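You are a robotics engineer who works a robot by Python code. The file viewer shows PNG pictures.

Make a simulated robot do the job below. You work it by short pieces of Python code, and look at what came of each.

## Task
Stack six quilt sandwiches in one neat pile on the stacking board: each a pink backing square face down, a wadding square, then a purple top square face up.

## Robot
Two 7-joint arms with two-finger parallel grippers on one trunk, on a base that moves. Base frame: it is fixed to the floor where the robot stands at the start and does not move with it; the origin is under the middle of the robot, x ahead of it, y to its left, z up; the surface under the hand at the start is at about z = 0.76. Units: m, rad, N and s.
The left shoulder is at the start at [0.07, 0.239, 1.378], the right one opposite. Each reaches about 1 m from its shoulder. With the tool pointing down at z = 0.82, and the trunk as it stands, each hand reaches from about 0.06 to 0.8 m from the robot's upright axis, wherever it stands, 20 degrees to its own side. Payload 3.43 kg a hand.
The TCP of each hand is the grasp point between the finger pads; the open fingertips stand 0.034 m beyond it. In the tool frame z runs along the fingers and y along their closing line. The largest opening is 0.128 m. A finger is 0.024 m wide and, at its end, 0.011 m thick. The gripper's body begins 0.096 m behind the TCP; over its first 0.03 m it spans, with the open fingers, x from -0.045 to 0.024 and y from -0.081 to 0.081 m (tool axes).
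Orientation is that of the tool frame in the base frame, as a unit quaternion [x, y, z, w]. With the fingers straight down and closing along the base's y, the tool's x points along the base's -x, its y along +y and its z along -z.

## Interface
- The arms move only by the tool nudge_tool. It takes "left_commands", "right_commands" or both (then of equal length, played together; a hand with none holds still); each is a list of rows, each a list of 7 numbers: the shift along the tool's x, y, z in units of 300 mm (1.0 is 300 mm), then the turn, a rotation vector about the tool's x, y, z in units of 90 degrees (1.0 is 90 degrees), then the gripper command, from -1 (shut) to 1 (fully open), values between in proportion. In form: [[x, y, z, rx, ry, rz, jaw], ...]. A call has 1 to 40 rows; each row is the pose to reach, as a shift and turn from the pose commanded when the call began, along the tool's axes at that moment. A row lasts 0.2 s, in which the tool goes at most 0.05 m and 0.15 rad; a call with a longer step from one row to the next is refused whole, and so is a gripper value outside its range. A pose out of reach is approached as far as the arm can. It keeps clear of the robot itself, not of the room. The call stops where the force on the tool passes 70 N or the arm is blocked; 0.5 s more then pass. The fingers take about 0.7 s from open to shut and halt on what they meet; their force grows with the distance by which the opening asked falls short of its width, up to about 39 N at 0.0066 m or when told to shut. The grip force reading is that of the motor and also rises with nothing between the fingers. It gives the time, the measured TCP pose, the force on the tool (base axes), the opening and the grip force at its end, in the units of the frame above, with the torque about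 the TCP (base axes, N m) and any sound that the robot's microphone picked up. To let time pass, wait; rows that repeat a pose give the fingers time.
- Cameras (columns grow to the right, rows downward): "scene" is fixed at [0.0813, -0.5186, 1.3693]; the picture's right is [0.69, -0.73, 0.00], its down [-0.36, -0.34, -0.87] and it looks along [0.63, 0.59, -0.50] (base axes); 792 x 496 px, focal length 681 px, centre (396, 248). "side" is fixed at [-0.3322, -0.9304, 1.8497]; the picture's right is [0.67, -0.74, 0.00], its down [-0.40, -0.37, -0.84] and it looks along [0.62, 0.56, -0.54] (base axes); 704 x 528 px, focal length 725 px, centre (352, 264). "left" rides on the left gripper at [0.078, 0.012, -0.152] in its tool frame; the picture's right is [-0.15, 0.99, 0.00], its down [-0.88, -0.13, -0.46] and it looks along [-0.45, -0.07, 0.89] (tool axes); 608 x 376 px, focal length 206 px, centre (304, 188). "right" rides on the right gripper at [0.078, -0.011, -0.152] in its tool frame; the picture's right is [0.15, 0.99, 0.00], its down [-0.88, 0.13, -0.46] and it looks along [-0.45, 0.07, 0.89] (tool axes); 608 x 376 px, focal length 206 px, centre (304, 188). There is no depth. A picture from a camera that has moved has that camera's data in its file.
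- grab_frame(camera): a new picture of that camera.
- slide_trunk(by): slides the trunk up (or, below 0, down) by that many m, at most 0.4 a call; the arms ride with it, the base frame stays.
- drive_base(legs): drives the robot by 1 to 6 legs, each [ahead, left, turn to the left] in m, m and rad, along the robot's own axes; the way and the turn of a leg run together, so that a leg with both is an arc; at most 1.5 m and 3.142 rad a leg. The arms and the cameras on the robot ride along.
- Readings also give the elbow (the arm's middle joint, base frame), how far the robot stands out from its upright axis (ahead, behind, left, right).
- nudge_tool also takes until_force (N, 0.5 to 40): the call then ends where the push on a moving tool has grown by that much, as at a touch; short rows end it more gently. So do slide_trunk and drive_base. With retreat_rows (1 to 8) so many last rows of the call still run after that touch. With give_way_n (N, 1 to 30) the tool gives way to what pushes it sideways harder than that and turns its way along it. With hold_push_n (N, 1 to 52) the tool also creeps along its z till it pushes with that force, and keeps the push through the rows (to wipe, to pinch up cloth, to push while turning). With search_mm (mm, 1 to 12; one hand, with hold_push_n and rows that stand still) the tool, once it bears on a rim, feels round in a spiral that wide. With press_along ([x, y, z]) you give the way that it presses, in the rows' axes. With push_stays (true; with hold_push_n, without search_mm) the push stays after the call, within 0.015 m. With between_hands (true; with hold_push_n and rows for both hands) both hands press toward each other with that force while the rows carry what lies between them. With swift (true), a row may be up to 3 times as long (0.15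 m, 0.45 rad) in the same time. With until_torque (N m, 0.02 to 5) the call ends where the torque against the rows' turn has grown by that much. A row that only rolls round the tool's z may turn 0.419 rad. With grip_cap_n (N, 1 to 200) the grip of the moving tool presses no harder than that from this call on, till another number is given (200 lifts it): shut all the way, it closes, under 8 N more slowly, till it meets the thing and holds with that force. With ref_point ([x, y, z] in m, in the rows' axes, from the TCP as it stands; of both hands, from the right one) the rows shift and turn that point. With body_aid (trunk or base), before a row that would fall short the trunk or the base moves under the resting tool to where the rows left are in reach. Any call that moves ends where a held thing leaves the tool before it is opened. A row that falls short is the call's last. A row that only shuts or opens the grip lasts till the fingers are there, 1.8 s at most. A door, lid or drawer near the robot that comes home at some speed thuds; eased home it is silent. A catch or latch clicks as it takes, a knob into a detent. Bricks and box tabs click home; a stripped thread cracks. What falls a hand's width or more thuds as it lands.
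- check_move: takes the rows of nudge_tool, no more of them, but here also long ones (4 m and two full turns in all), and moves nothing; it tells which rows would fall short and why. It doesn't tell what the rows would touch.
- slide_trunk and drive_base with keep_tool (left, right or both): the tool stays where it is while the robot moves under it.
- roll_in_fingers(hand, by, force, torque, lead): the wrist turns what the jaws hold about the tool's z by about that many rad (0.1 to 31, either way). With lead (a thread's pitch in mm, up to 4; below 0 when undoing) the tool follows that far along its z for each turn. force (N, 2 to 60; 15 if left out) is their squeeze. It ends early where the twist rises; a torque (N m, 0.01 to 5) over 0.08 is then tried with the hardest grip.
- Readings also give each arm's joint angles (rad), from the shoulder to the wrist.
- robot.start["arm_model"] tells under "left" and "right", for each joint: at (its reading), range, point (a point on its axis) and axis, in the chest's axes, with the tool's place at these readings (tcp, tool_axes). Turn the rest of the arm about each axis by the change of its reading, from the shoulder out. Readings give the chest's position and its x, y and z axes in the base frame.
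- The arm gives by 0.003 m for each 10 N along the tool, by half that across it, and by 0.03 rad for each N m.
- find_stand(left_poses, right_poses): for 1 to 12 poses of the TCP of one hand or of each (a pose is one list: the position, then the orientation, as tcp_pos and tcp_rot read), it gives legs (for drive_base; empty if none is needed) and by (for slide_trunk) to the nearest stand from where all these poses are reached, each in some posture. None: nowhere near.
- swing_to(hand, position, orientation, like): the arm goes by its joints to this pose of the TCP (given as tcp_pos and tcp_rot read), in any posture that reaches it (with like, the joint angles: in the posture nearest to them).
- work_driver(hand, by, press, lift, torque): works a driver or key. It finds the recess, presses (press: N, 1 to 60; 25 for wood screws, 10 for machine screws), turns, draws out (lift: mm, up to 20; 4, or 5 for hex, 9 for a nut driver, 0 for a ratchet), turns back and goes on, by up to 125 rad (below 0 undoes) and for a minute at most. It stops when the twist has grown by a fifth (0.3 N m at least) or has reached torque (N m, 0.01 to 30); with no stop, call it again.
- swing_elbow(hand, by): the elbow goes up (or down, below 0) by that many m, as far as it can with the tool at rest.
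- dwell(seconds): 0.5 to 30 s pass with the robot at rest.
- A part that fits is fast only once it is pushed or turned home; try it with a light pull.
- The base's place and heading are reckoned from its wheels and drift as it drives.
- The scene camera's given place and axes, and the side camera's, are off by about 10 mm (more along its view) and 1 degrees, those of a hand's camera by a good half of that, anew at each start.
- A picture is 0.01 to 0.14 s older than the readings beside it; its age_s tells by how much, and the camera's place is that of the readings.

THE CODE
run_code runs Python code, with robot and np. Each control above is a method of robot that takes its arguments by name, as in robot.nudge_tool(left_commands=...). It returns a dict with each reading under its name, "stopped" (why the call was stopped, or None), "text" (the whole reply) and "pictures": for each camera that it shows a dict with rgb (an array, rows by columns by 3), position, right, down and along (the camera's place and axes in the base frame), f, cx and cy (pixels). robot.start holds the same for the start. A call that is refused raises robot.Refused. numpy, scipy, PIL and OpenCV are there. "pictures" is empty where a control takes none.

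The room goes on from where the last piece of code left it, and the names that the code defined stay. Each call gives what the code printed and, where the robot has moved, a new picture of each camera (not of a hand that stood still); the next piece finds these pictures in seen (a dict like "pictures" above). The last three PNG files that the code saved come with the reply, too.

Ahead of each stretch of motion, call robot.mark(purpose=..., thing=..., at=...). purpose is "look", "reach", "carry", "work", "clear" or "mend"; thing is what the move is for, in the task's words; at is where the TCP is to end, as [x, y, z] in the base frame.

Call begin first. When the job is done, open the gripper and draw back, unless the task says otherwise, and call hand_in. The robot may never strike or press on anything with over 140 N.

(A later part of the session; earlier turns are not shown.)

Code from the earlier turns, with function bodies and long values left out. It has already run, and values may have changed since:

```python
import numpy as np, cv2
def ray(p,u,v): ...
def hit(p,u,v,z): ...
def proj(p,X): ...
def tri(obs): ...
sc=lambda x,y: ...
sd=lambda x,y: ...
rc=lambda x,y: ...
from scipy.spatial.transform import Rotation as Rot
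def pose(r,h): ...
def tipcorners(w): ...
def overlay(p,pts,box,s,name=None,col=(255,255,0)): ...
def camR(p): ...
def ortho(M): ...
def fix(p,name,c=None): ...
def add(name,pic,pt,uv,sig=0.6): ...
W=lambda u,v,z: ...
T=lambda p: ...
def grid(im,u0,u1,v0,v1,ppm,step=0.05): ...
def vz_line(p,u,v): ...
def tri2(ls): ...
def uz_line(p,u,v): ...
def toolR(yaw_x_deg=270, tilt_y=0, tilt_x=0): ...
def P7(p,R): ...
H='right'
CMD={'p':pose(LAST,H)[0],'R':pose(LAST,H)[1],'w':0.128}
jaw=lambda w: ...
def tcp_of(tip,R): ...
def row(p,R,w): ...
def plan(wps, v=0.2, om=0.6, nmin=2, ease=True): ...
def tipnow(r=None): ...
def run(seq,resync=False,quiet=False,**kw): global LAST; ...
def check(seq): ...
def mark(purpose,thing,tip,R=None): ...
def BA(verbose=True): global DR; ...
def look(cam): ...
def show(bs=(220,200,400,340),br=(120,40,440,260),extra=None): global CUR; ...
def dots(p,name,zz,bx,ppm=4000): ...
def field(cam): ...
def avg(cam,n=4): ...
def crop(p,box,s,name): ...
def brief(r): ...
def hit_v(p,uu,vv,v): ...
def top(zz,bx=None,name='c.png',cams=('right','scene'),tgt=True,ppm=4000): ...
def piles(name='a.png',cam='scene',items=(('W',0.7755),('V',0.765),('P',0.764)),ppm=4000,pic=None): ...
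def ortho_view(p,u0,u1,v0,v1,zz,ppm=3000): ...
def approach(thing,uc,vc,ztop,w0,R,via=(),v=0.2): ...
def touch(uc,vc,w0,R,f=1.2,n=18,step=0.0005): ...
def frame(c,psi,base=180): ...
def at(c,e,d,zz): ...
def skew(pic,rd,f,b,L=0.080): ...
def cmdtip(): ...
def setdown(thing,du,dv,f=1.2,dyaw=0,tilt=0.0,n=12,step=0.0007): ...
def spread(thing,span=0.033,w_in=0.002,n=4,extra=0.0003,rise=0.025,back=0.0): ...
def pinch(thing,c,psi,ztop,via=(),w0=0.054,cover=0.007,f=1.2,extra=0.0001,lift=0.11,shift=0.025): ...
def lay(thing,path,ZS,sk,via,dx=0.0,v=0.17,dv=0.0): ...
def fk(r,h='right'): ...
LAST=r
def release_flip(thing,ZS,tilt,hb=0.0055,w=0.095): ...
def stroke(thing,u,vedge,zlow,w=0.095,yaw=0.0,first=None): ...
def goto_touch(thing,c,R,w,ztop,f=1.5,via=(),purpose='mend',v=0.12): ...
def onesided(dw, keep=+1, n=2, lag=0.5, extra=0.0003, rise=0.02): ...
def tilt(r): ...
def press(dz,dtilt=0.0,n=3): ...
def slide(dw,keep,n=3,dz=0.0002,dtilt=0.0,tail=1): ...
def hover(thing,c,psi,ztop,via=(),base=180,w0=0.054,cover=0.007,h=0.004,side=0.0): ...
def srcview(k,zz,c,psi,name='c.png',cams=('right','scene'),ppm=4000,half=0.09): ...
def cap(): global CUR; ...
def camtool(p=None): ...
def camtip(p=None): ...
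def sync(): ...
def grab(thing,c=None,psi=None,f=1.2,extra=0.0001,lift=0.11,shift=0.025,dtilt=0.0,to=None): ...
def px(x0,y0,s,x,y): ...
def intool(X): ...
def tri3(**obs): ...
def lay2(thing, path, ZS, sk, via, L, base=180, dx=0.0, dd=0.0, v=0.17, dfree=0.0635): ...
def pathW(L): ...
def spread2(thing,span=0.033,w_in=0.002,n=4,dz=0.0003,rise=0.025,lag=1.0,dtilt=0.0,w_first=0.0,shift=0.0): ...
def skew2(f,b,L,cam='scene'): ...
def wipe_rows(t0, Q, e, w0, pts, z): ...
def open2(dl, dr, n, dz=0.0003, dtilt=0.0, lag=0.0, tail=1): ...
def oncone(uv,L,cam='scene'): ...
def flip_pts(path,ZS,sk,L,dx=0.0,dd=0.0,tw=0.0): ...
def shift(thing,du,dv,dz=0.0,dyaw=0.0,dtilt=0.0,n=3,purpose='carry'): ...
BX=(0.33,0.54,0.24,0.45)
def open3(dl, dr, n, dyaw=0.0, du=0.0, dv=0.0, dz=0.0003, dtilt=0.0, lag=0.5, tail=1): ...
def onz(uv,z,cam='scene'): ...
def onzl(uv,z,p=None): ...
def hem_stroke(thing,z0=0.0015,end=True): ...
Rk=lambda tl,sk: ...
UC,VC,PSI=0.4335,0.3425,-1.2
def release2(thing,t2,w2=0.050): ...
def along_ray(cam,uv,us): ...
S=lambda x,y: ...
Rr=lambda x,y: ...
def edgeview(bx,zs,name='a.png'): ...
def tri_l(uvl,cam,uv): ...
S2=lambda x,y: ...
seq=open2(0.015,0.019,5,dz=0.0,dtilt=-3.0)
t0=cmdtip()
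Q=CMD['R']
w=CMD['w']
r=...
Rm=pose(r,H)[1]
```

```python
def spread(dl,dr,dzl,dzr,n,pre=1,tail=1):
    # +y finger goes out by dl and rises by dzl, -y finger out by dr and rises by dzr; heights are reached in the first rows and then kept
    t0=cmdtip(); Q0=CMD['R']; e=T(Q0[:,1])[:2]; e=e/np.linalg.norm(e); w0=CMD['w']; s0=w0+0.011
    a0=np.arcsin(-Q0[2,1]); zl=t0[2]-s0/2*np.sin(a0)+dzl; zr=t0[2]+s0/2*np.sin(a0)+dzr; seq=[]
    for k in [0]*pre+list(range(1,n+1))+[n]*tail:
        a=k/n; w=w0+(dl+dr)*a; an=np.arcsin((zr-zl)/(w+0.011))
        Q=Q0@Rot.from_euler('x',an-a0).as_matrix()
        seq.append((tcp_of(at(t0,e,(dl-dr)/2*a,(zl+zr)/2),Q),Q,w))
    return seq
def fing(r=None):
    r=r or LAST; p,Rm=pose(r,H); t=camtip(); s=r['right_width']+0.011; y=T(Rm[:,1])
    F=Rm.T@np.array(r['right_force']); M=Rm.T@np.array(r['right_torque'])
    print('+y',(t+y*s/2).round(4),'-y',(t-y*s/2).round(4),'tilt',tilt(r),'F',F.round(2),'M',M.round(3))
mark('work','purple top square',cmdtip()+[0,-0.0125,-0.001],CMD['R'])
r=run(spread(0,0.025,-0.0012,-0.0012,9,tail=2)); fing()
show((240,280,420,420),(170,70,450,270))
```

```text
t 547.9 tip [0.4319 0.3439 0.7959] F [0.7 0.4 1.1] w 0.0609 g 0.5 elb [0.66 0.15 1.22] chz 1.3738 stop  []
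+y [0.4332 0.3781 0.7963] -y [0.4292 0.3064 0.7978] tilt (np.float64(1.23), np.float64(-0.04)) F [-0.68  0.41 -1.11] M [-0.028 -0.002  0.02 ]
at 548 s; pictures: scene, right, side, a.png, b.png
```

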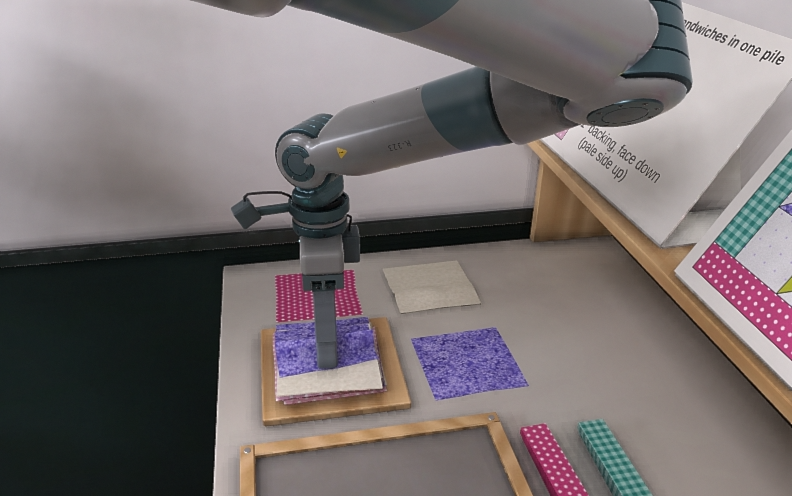

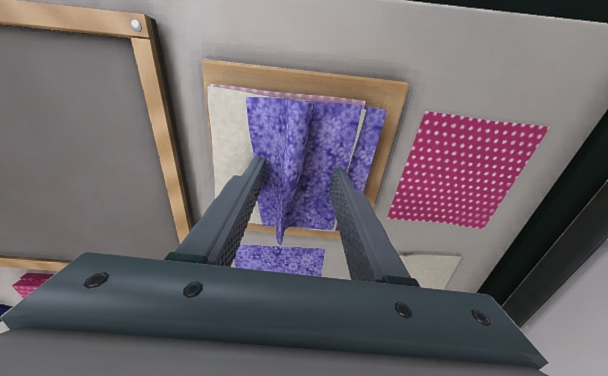

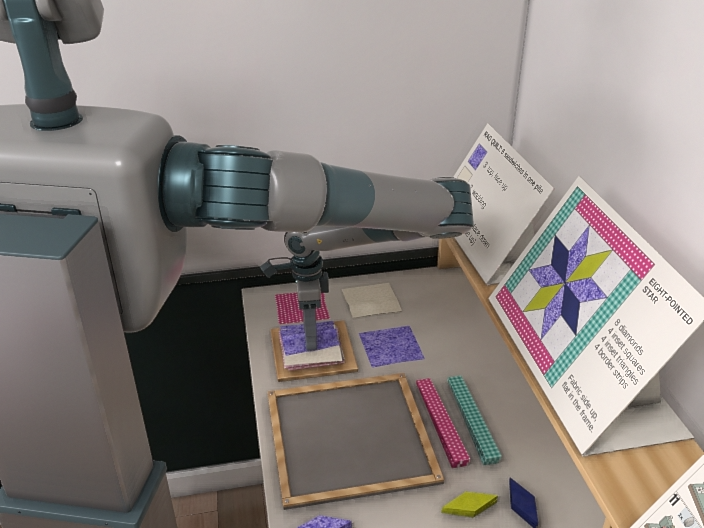

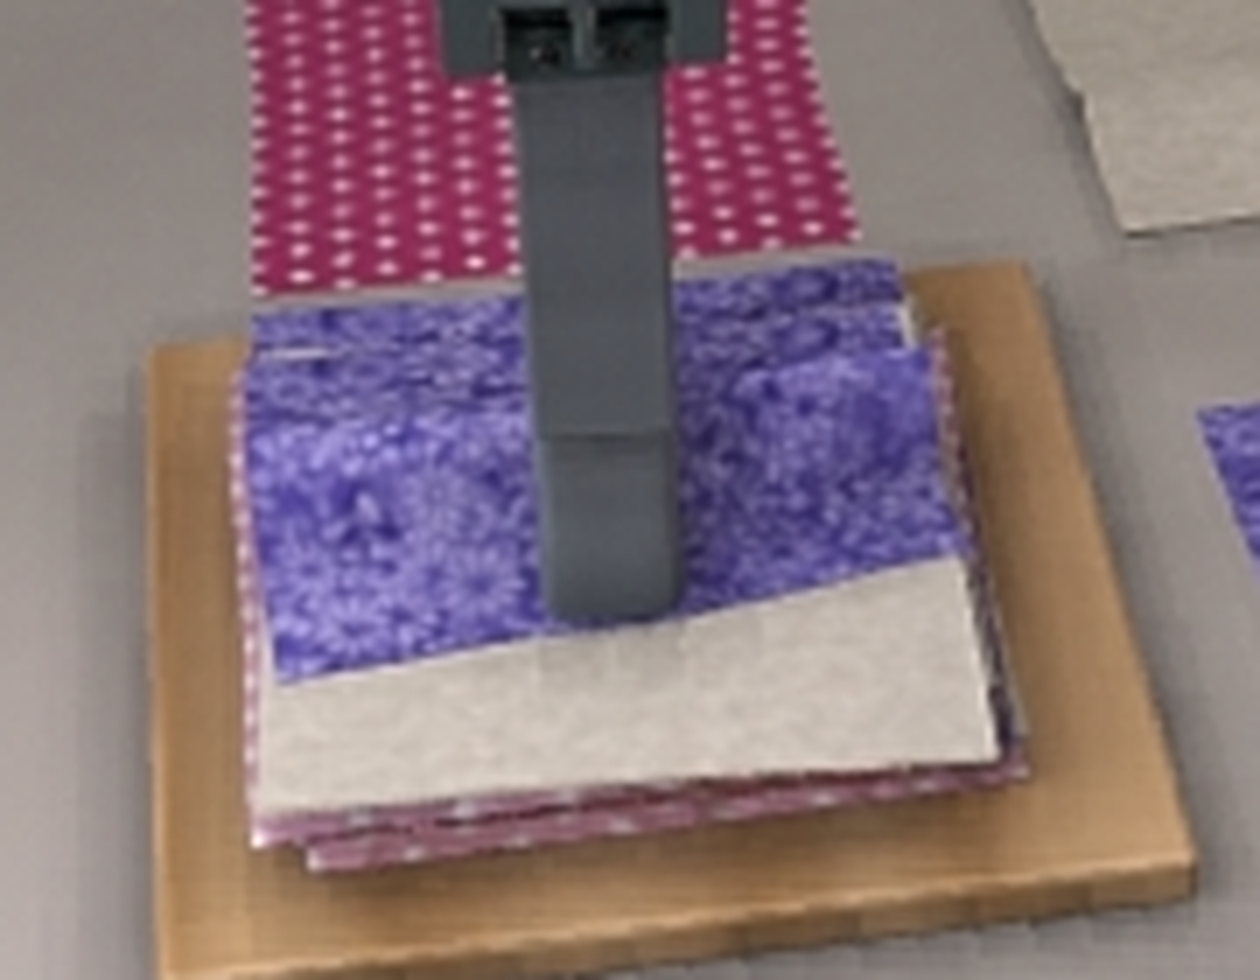

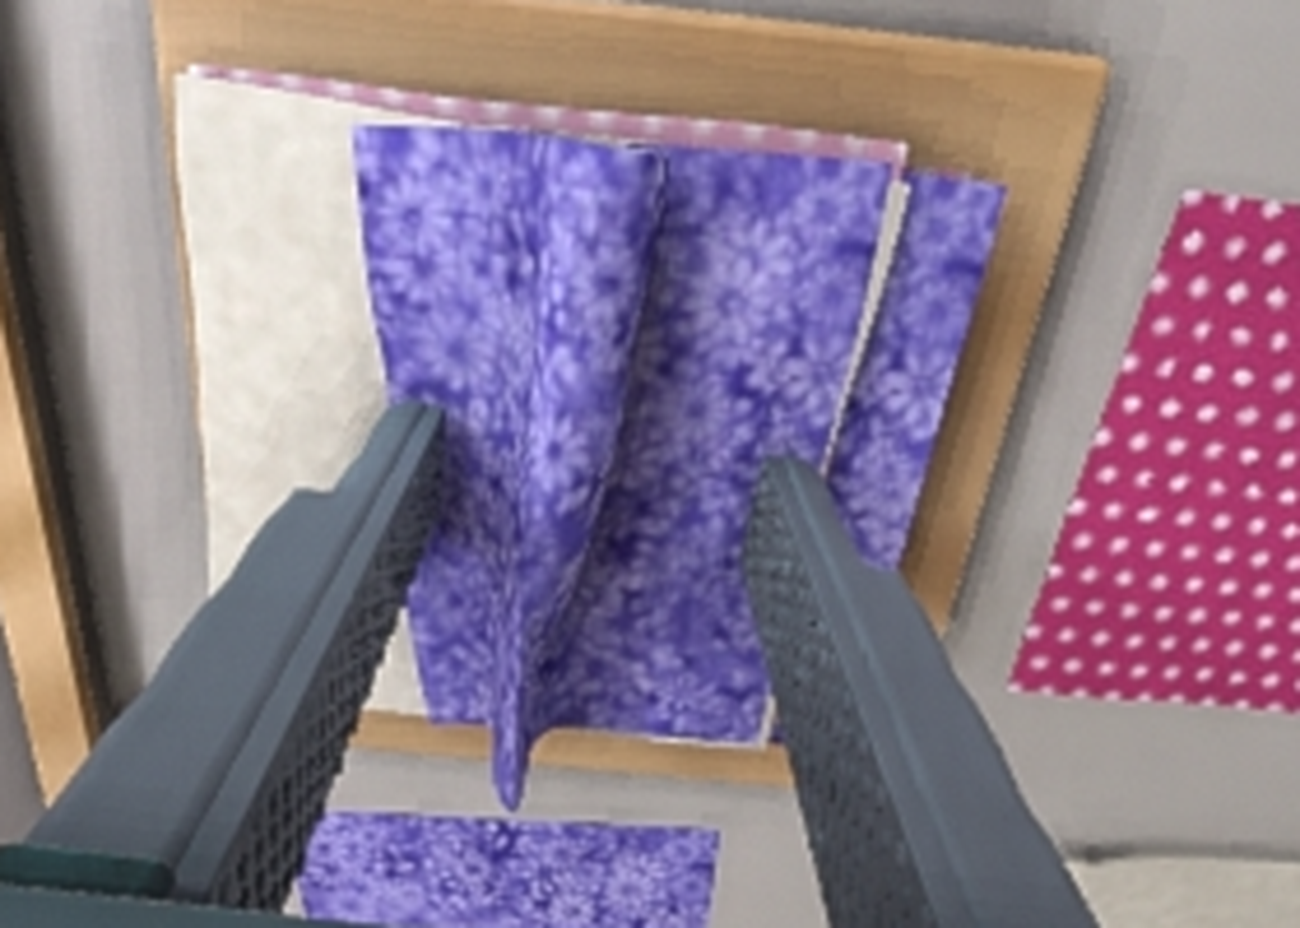

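```python
mark('work','purple top square',cmdtip()+[0,-0.012,-0.0005],CMD['R'])
r=run(spread(0,0.024,-0.0004,-0.0006,8,pre=0,tail=2)); fing()
show((240,280,420,420),(170,70,450,270)); top(0.797,cams=('right',),name='c.png')
```

```text
t 550.0 tip [0.4304 0.3333 0.7952] F [ 0.06 -0.08  2.4 ] w 0.0845 g 0.3 elb [0.67 0.14 1.22] chz 1.3738 stop  []
+y [0.4332 0.3782 0.7966] -y [0.4279 0.2829 0.7976] tilt (np.float64(0.62), np.float64(-0.02)) F [-0.06 -0.1  -2.4 ] M [-0.036  0.004  0.04 ]
at 550 s; pictures: scene, right, side, a.png, b.png, c.png
```

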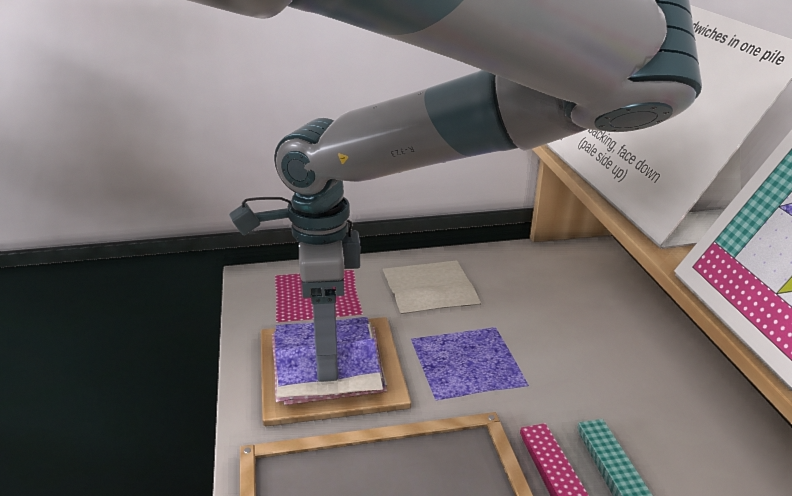

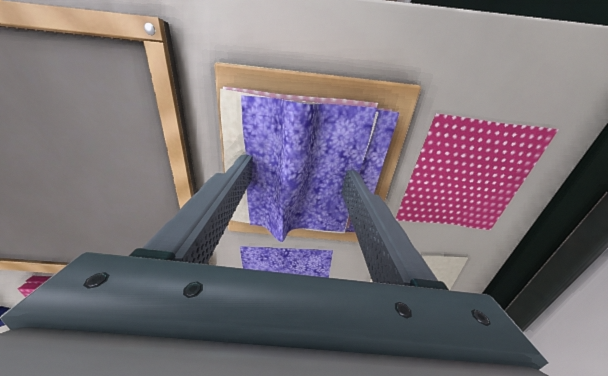

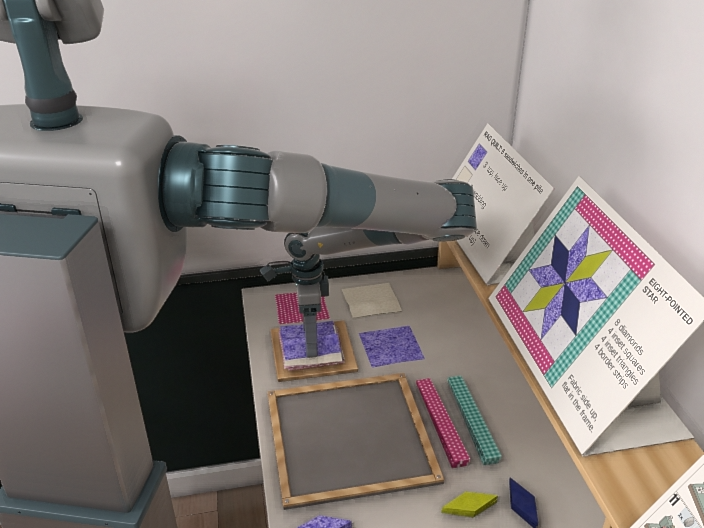

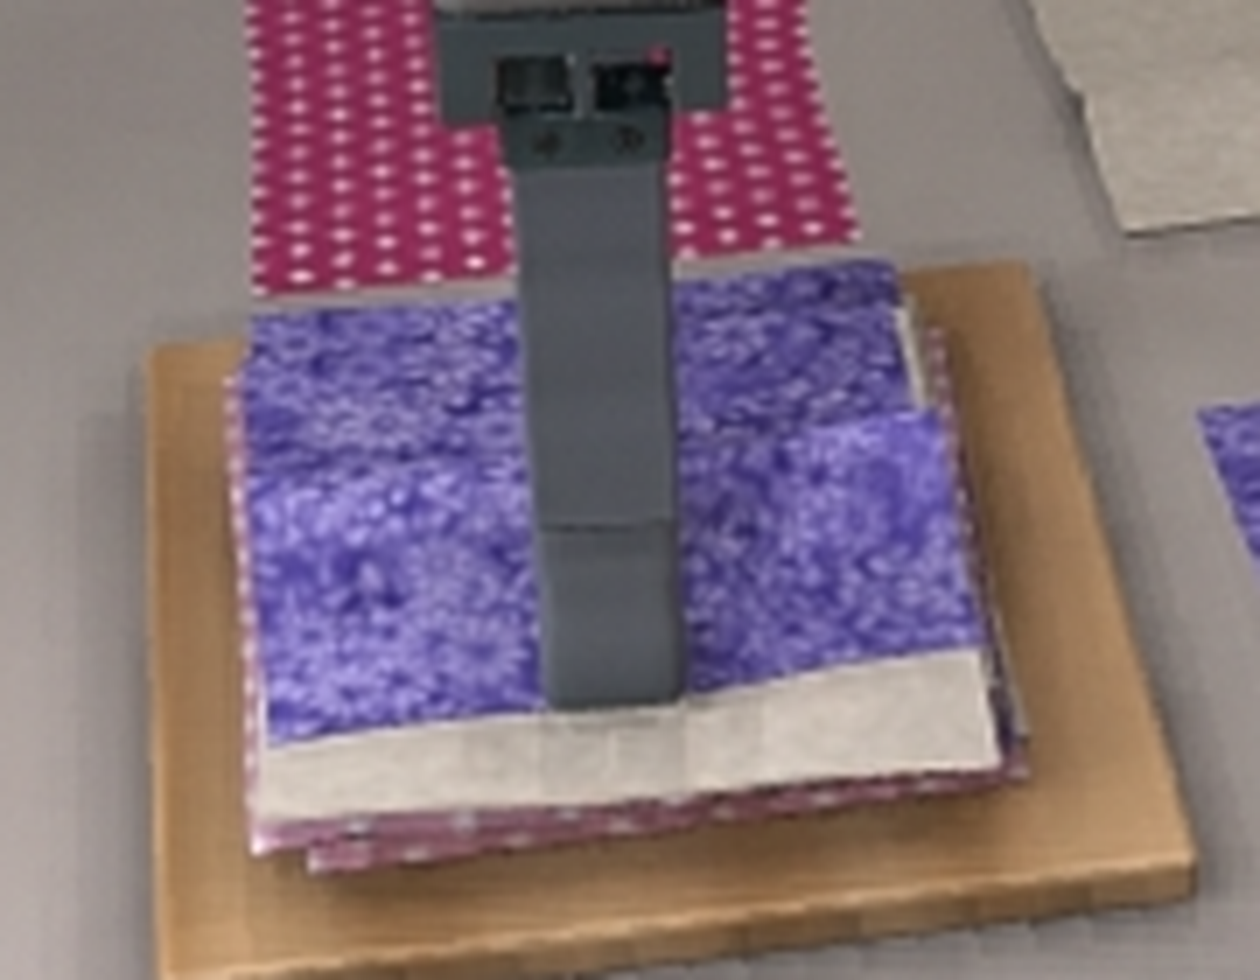

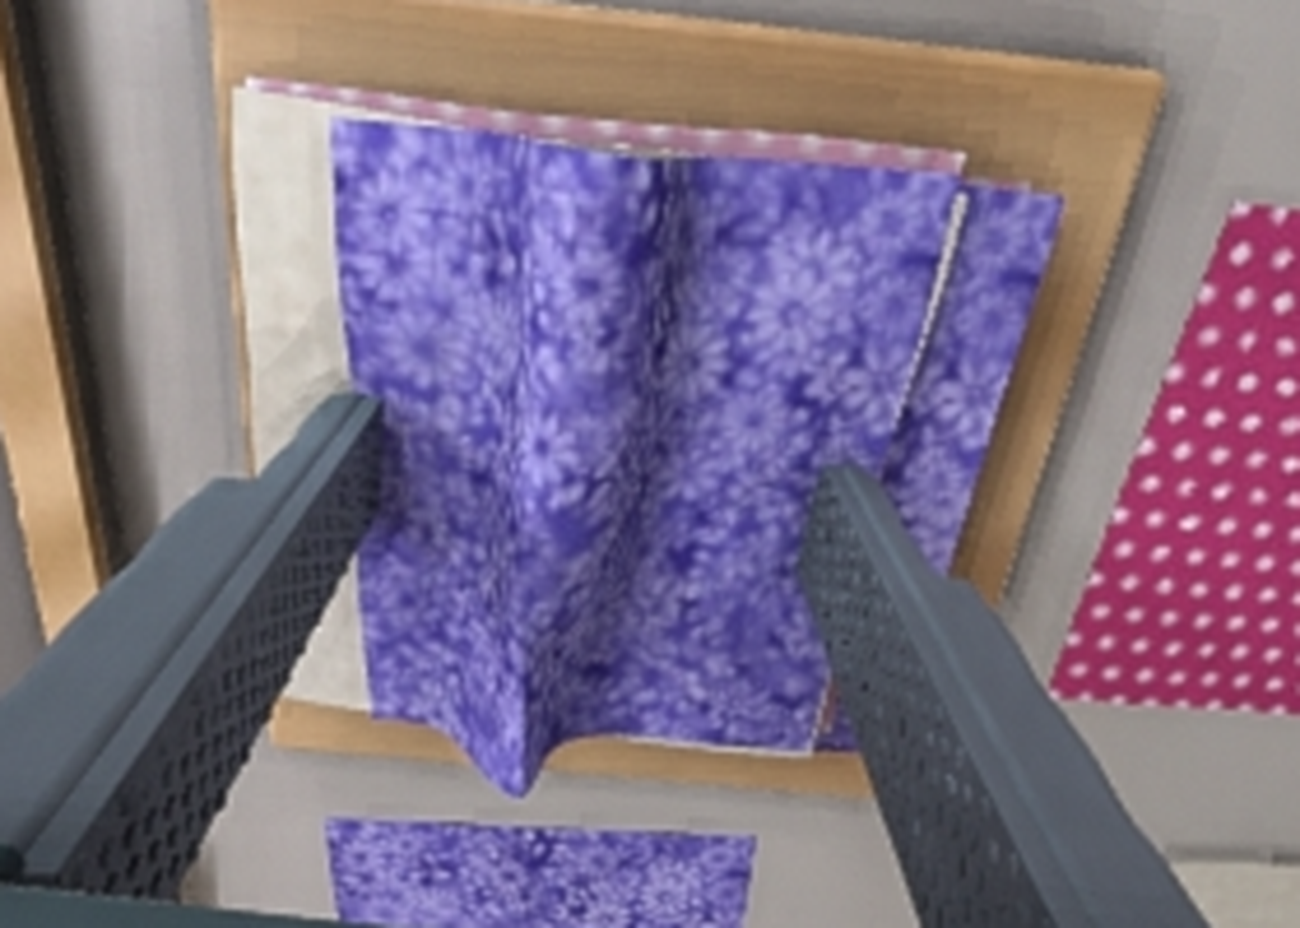

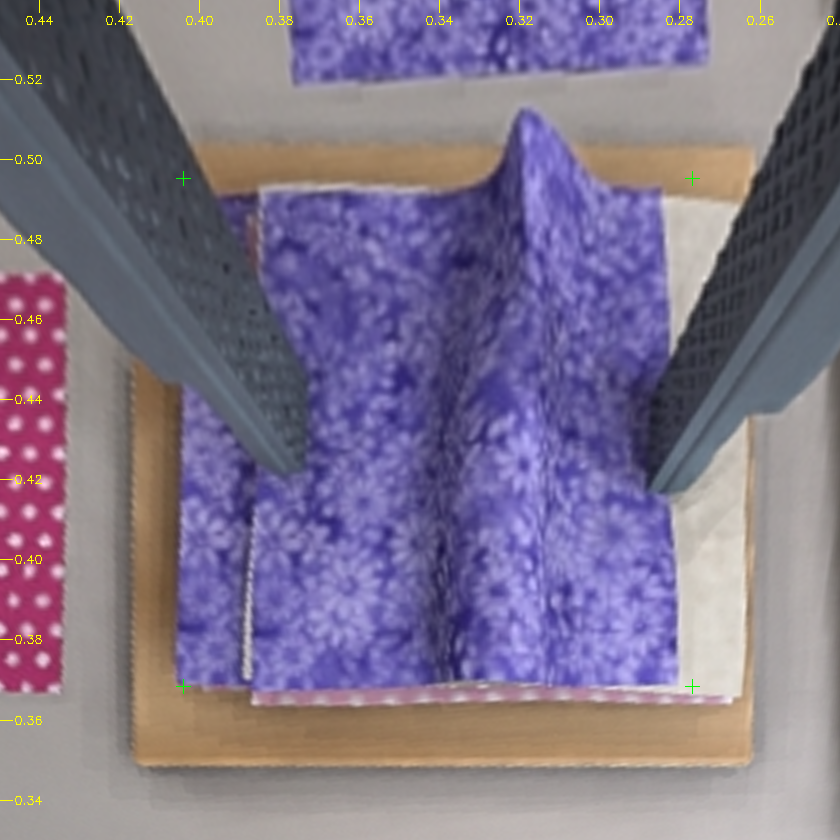

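```python
PREV={c:CUR[c] for c in CUR}; PREV['left']=avg('left'); PREV['scene']=avg('scene')
mark('mend','pink backing square',cmdtip()+[0,0.006,0.0013],CMD['R'])
s=spread(0,0,0.0011,0.0015,1,pre=0,tail=0); p,Q,w=s[0]; e=Q[:,1].copy(); e[2]=0; e/=np.linalg.norm(e)
r=run([(p,Q,w)]*2+[(p+e*0.002*k,Q,w) for k in (1,2,3,3,3)]); fing()
show((240,280,420,420),(170,70,450,270)); top(0.797,cams=('right',),name='c.png')
```

```text
t 551.5 tip [0.4332 0.3364 0.7961] F [-0.76 -0.32  1.4 ] w 0.0846 g 0.0 elb [0.67 0.14 1.21] chz 1.3738 stop  []
+y [0.4351 0.3838 0.7955] -y [0.4298 0.2883 0.7968] tilt (np.float64(0.76), np.float64(-0.09)) F [ 0.74 -0.38 -1.39] M [-0.047  0.053  0.009]
at 552 s; pictures: scene, right, side, a.png, b.png, c.png
```

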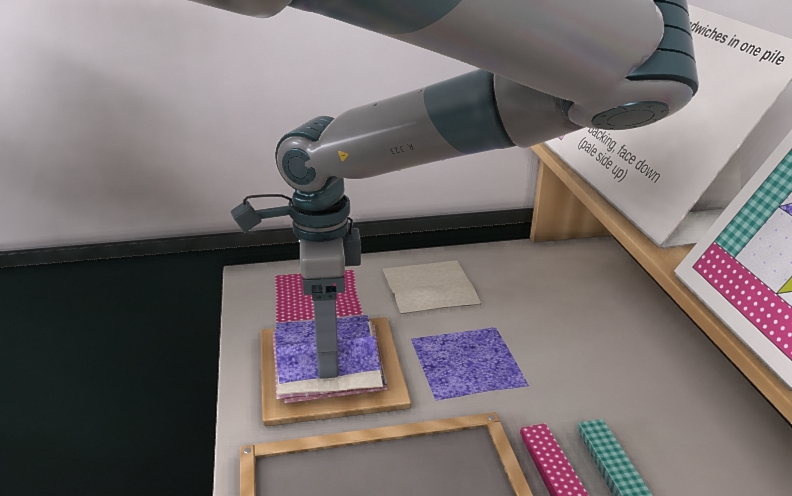

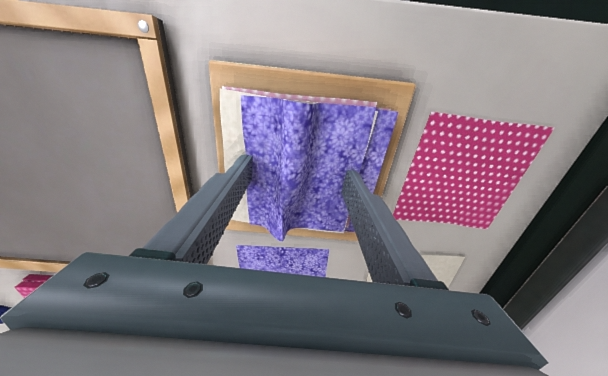

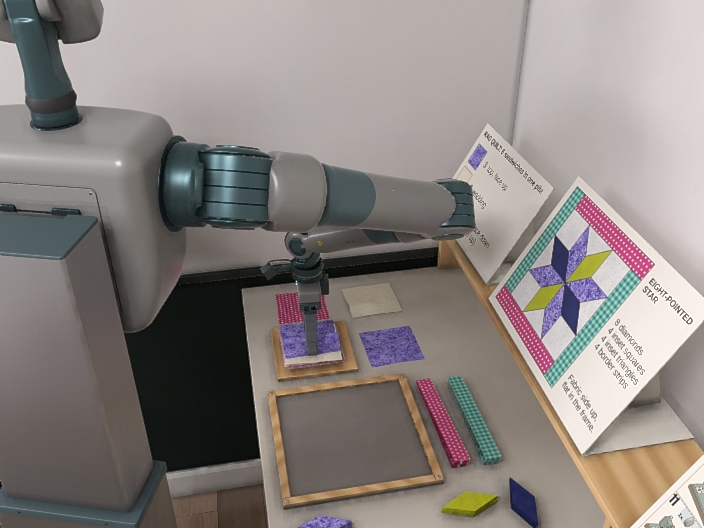

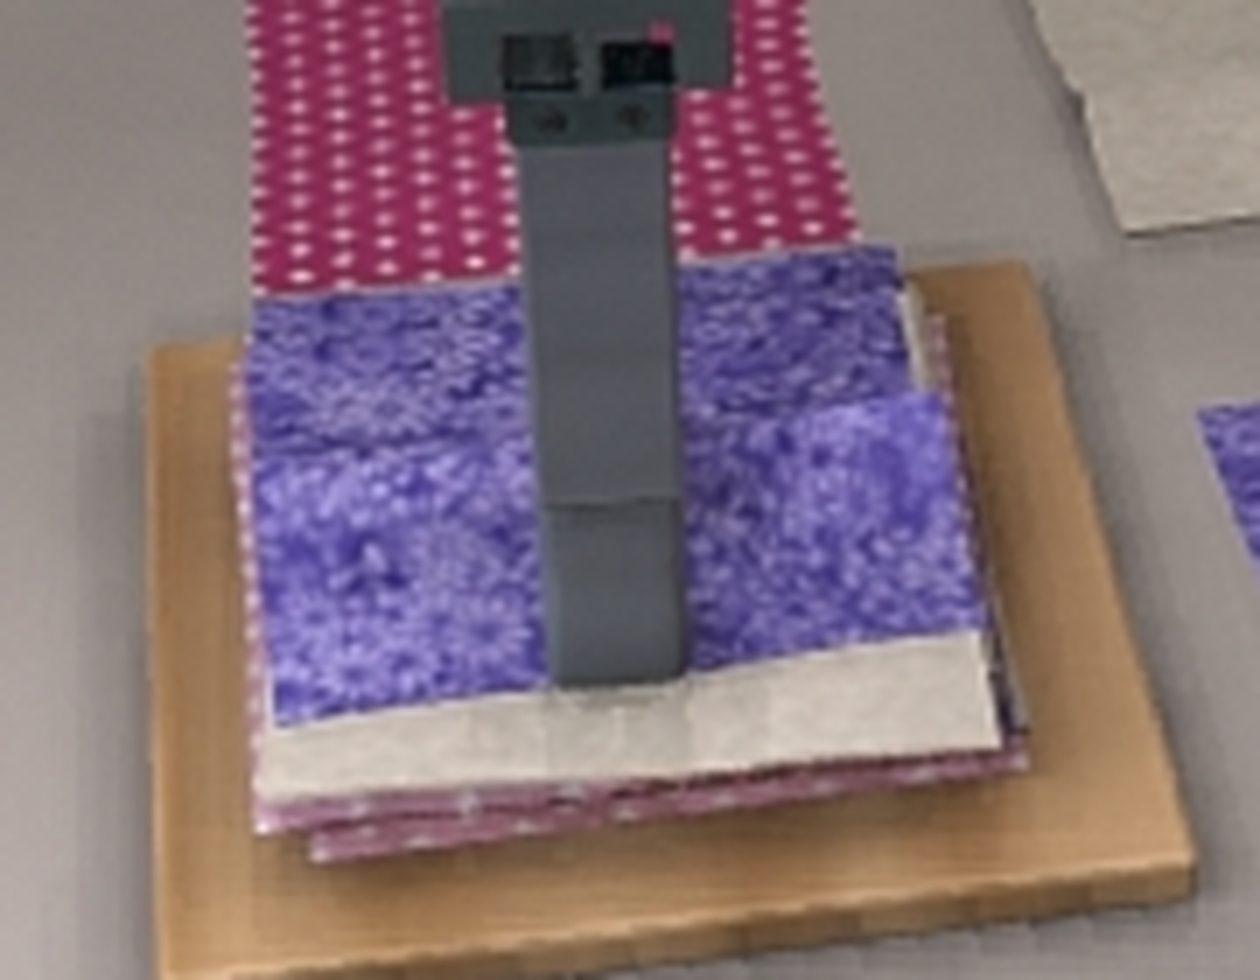

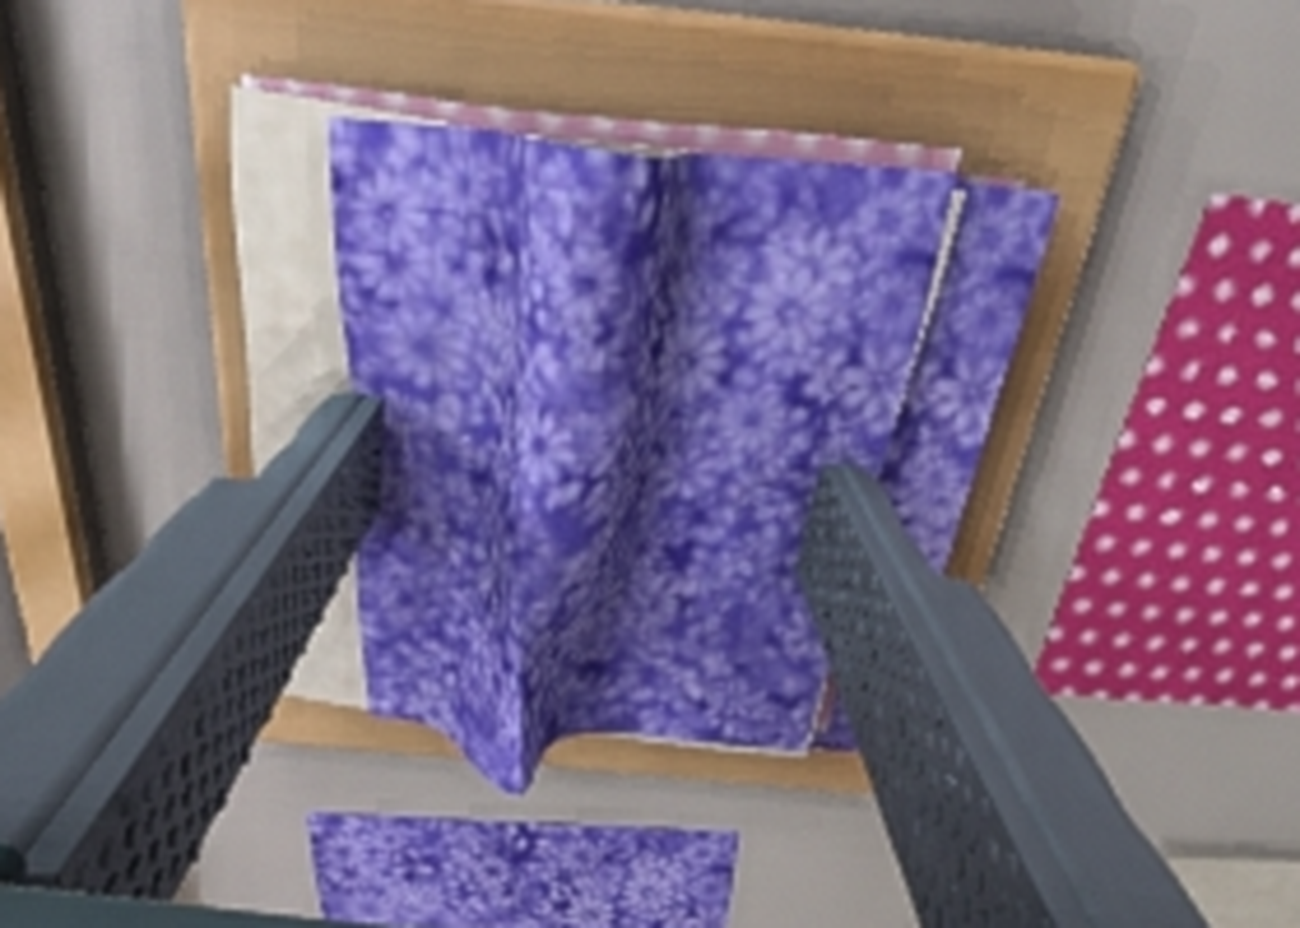

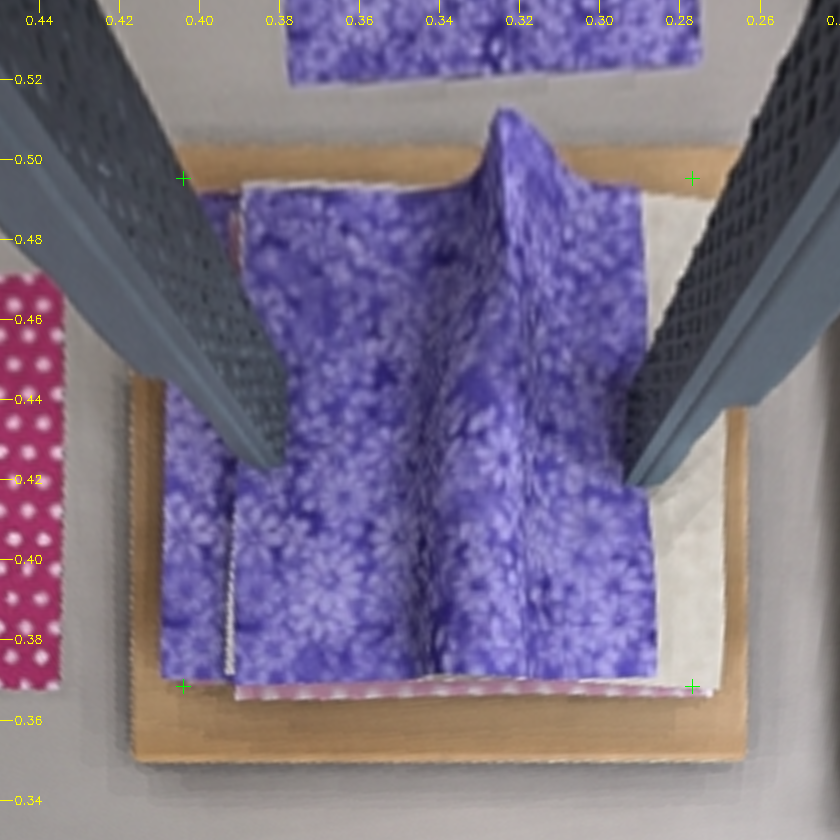

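```python
sync(); t0=cmdtip(); Q0=CMD['R']; w0=CMD['w']
Q=toolR(180+PSI-2,tilt_x=8.5); w=0.040
c=np.array([0.4325,0.405-w/2*np.cos(np.radians(8.5))]); zc=0.7933
mark('mend','pink backing square',(c[0],c[1],zc),Q)
seq=plan([(t0+[0,0,0.010],Q0,w0),(t0+[0,0.010,0.021],Q0,w0),((c[0],c[1]-0.008,zc+0.022),Q,0.05),((c[0],c[1],zc+0.012),Q,w),((c[0],c[1],zc+0.007),Q,w)],v=0.10)
print(check(seq)[:150]); r=run(seq); print(camtip(),tilt(r))
show((240,280,420,420),(170,70,450,270)); top(0.793,cams=('right',),name='c.png')
```

```text
every row is in reach
t 552.9 tip [0.43   0.3857 0.7997] F [ 0.26 -0.18 -0.5 ] w 0.04 g 0.0 elb [0.64 0.2  1.21] chz 1.3738 stop  []
[0.4311863  0.38435659 0.8006688 ] (np.float64(8.75), np.float64(-0.23))
at 553 s; pictures: scene, right, side, a.png, b.png, c.png
```

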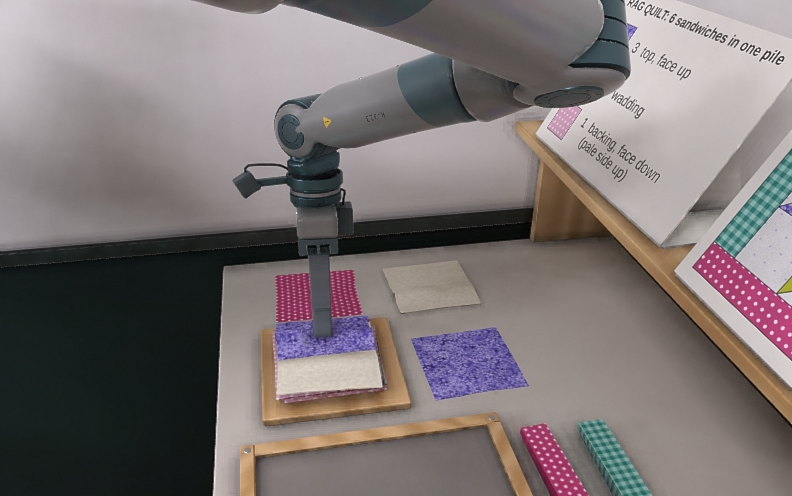

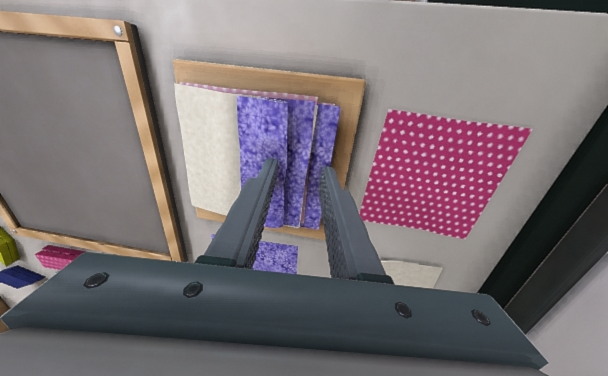

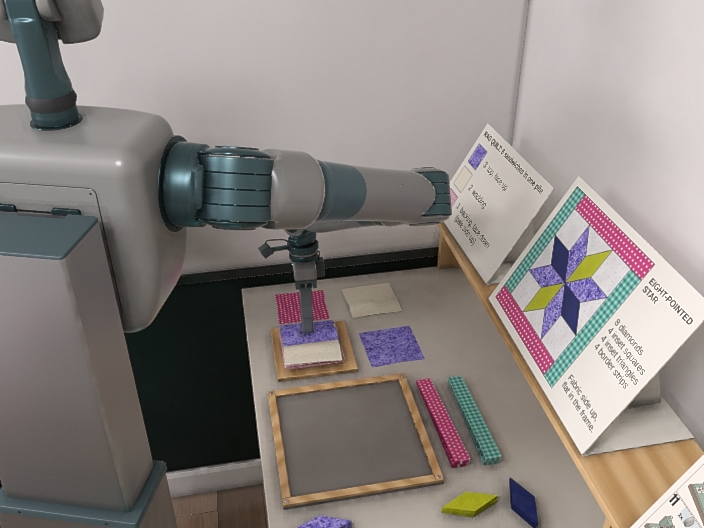

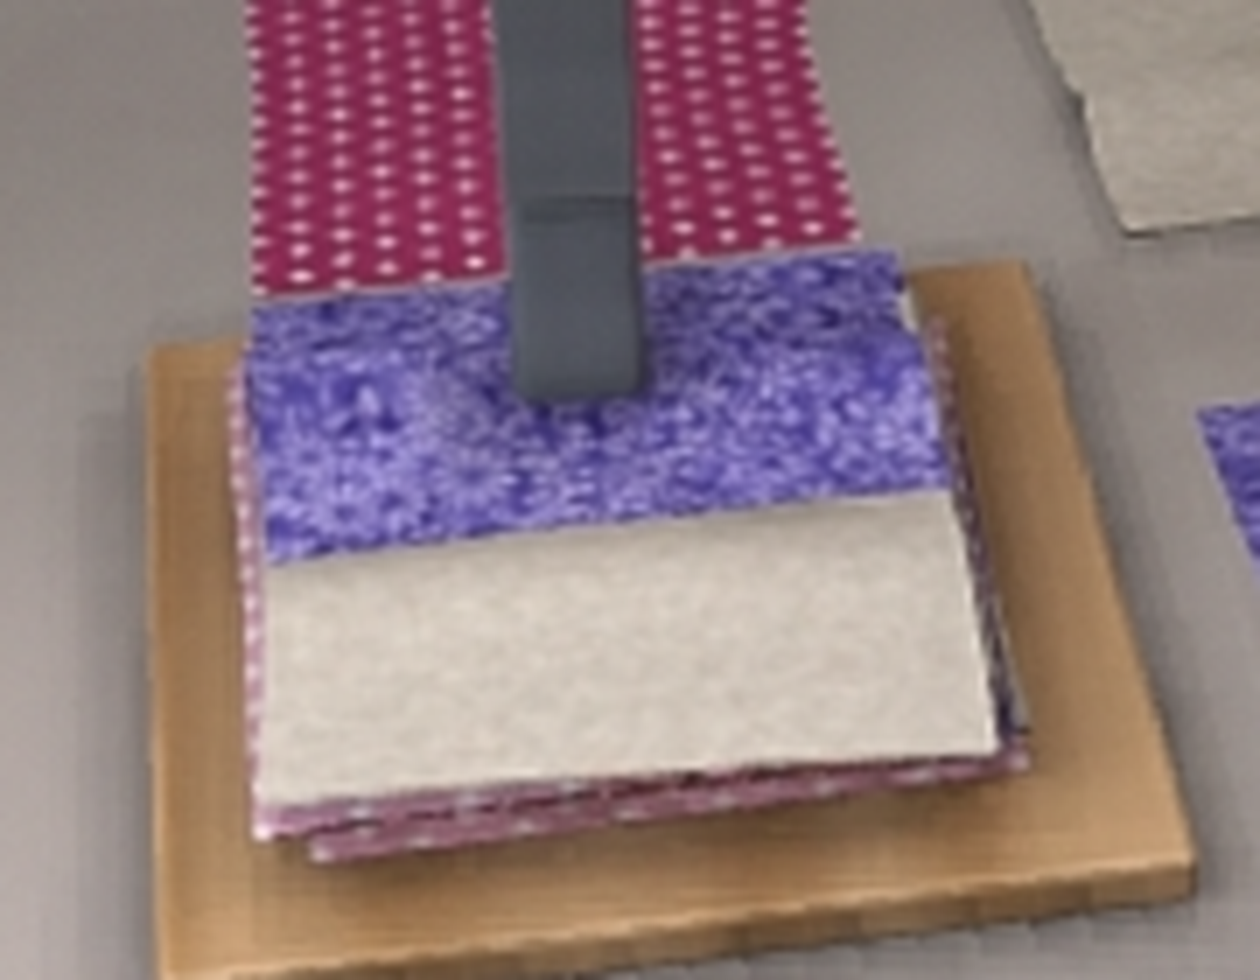

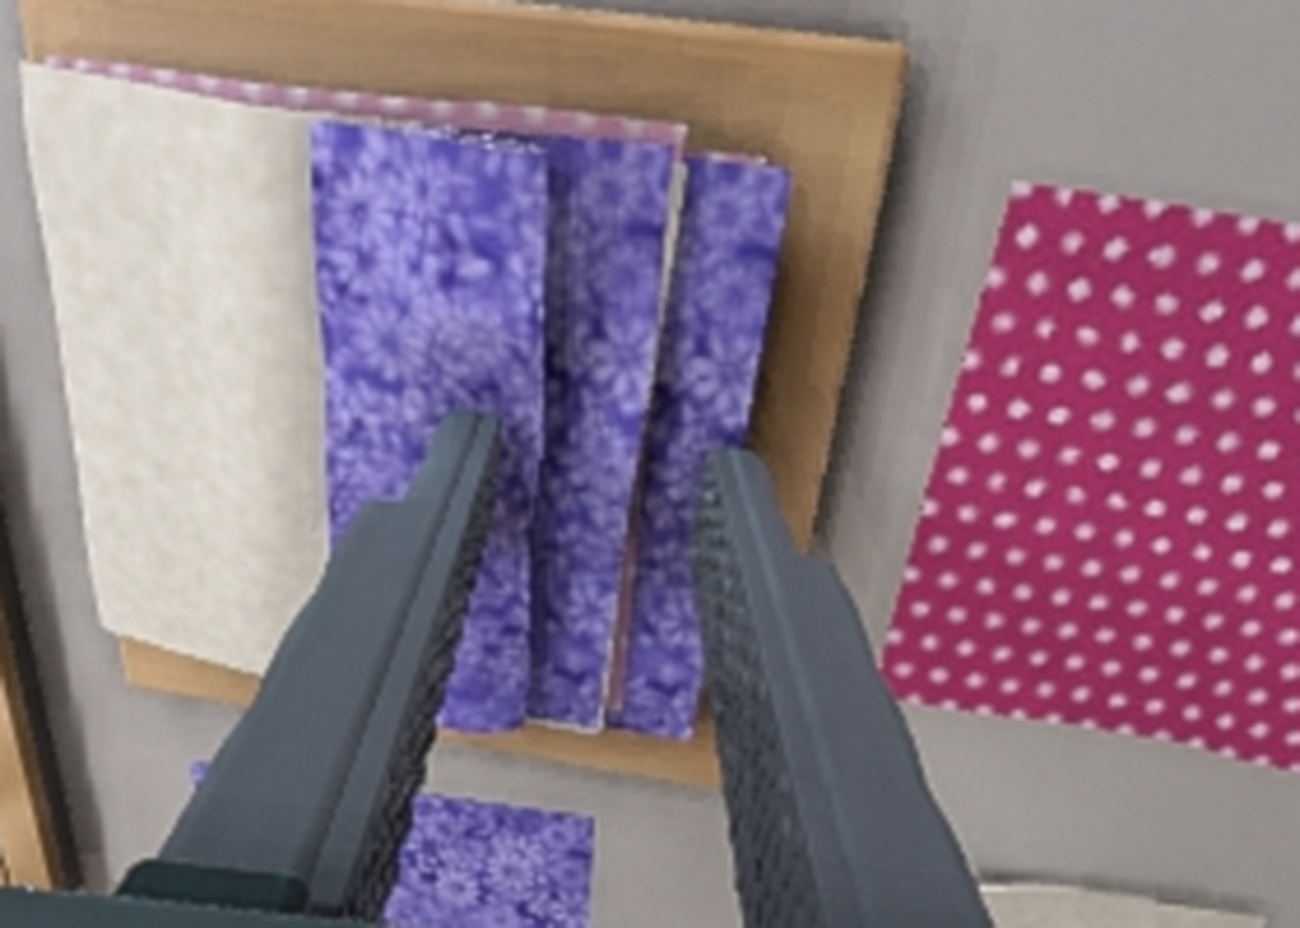

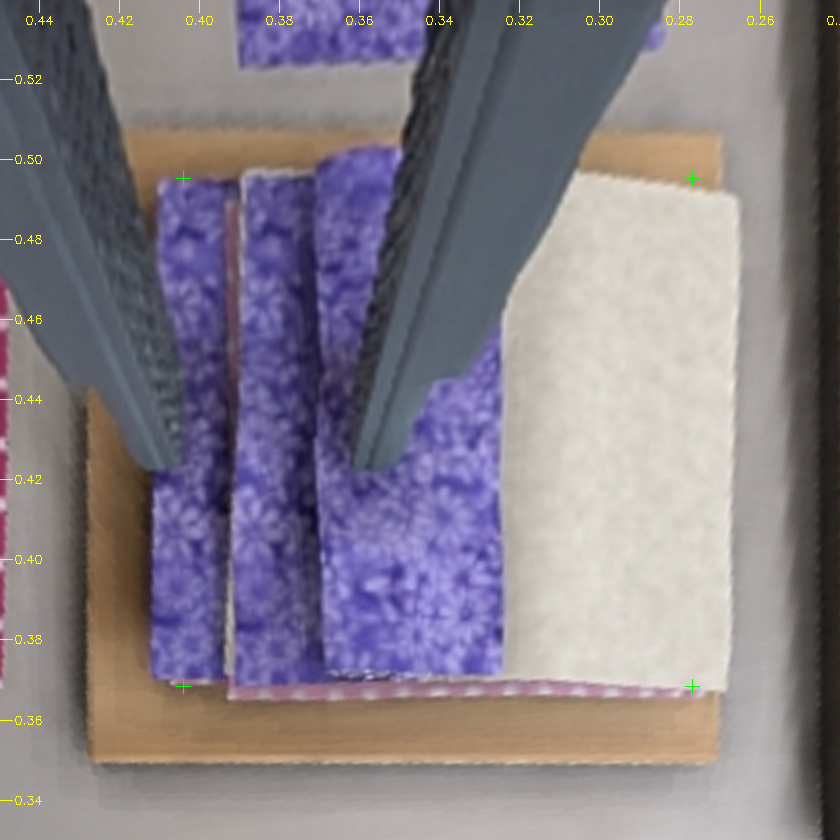

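```python
sync(); t0=cmdtip(); Q0=CMD['R']
Q=toolR(180+PSI-1,tilt_x=4.0); w=0.030; c=(0.4335,0.3615)
mark('mend','purple top square',(c[0],c[1],0.798),Q)
seq=plan([(t0+[0,0,0.010],Q0,0.040),((0.433,0.378,0.815),Q,0.036),((c[0],c[1]+0.002,0.814),Q,w),((c[0],c[1],0.808),Q,w),((c[0],c[1],0.8035),Q,w)],v=0.06)
print(len(seq),check(seq)[:100]); run(seq)
err=np.clip(np.array(c)-camtip()[:2],-0.003,0.003); t0=cmdtip()
r=run([(tcp_of(t0+[*(err*min(i,2)/2),-0.0007*i],Q),Q,w) for i in range(1,12)],until_force=2.0); fing()
show((240,280,420,420),(170,70,450,270)); top(0.798,cams=('right',),name='c.png')
```

```text
4 every row is in reach
t 554.4 tip [0.434  0.3623 0.8032] F [ 0.2 -0.6  0.8] w 0.0295 g 0.0 elb [0.66 0.17 1.23] chz 1.3738 stop  []
t 556.9 tip [0.4344 0.3634 0.7956] F [0.26 0.32 1.9 ] w 0.0297 g 0.0 elb [0.65 0.17 1.22] chz 1.3738 stop  []
+y [0.4347 0.3831 0.7955] -y [0.4332 0.3425 0.7983] tilt (np.float64(3.92), np.float64(-0.07)) F [-0.25  0.2  -1.92] M [-0.014 -0.004 -0.04 ]
at 557 s; pictures: scene, right, side, a.png, b.png, c.png
```

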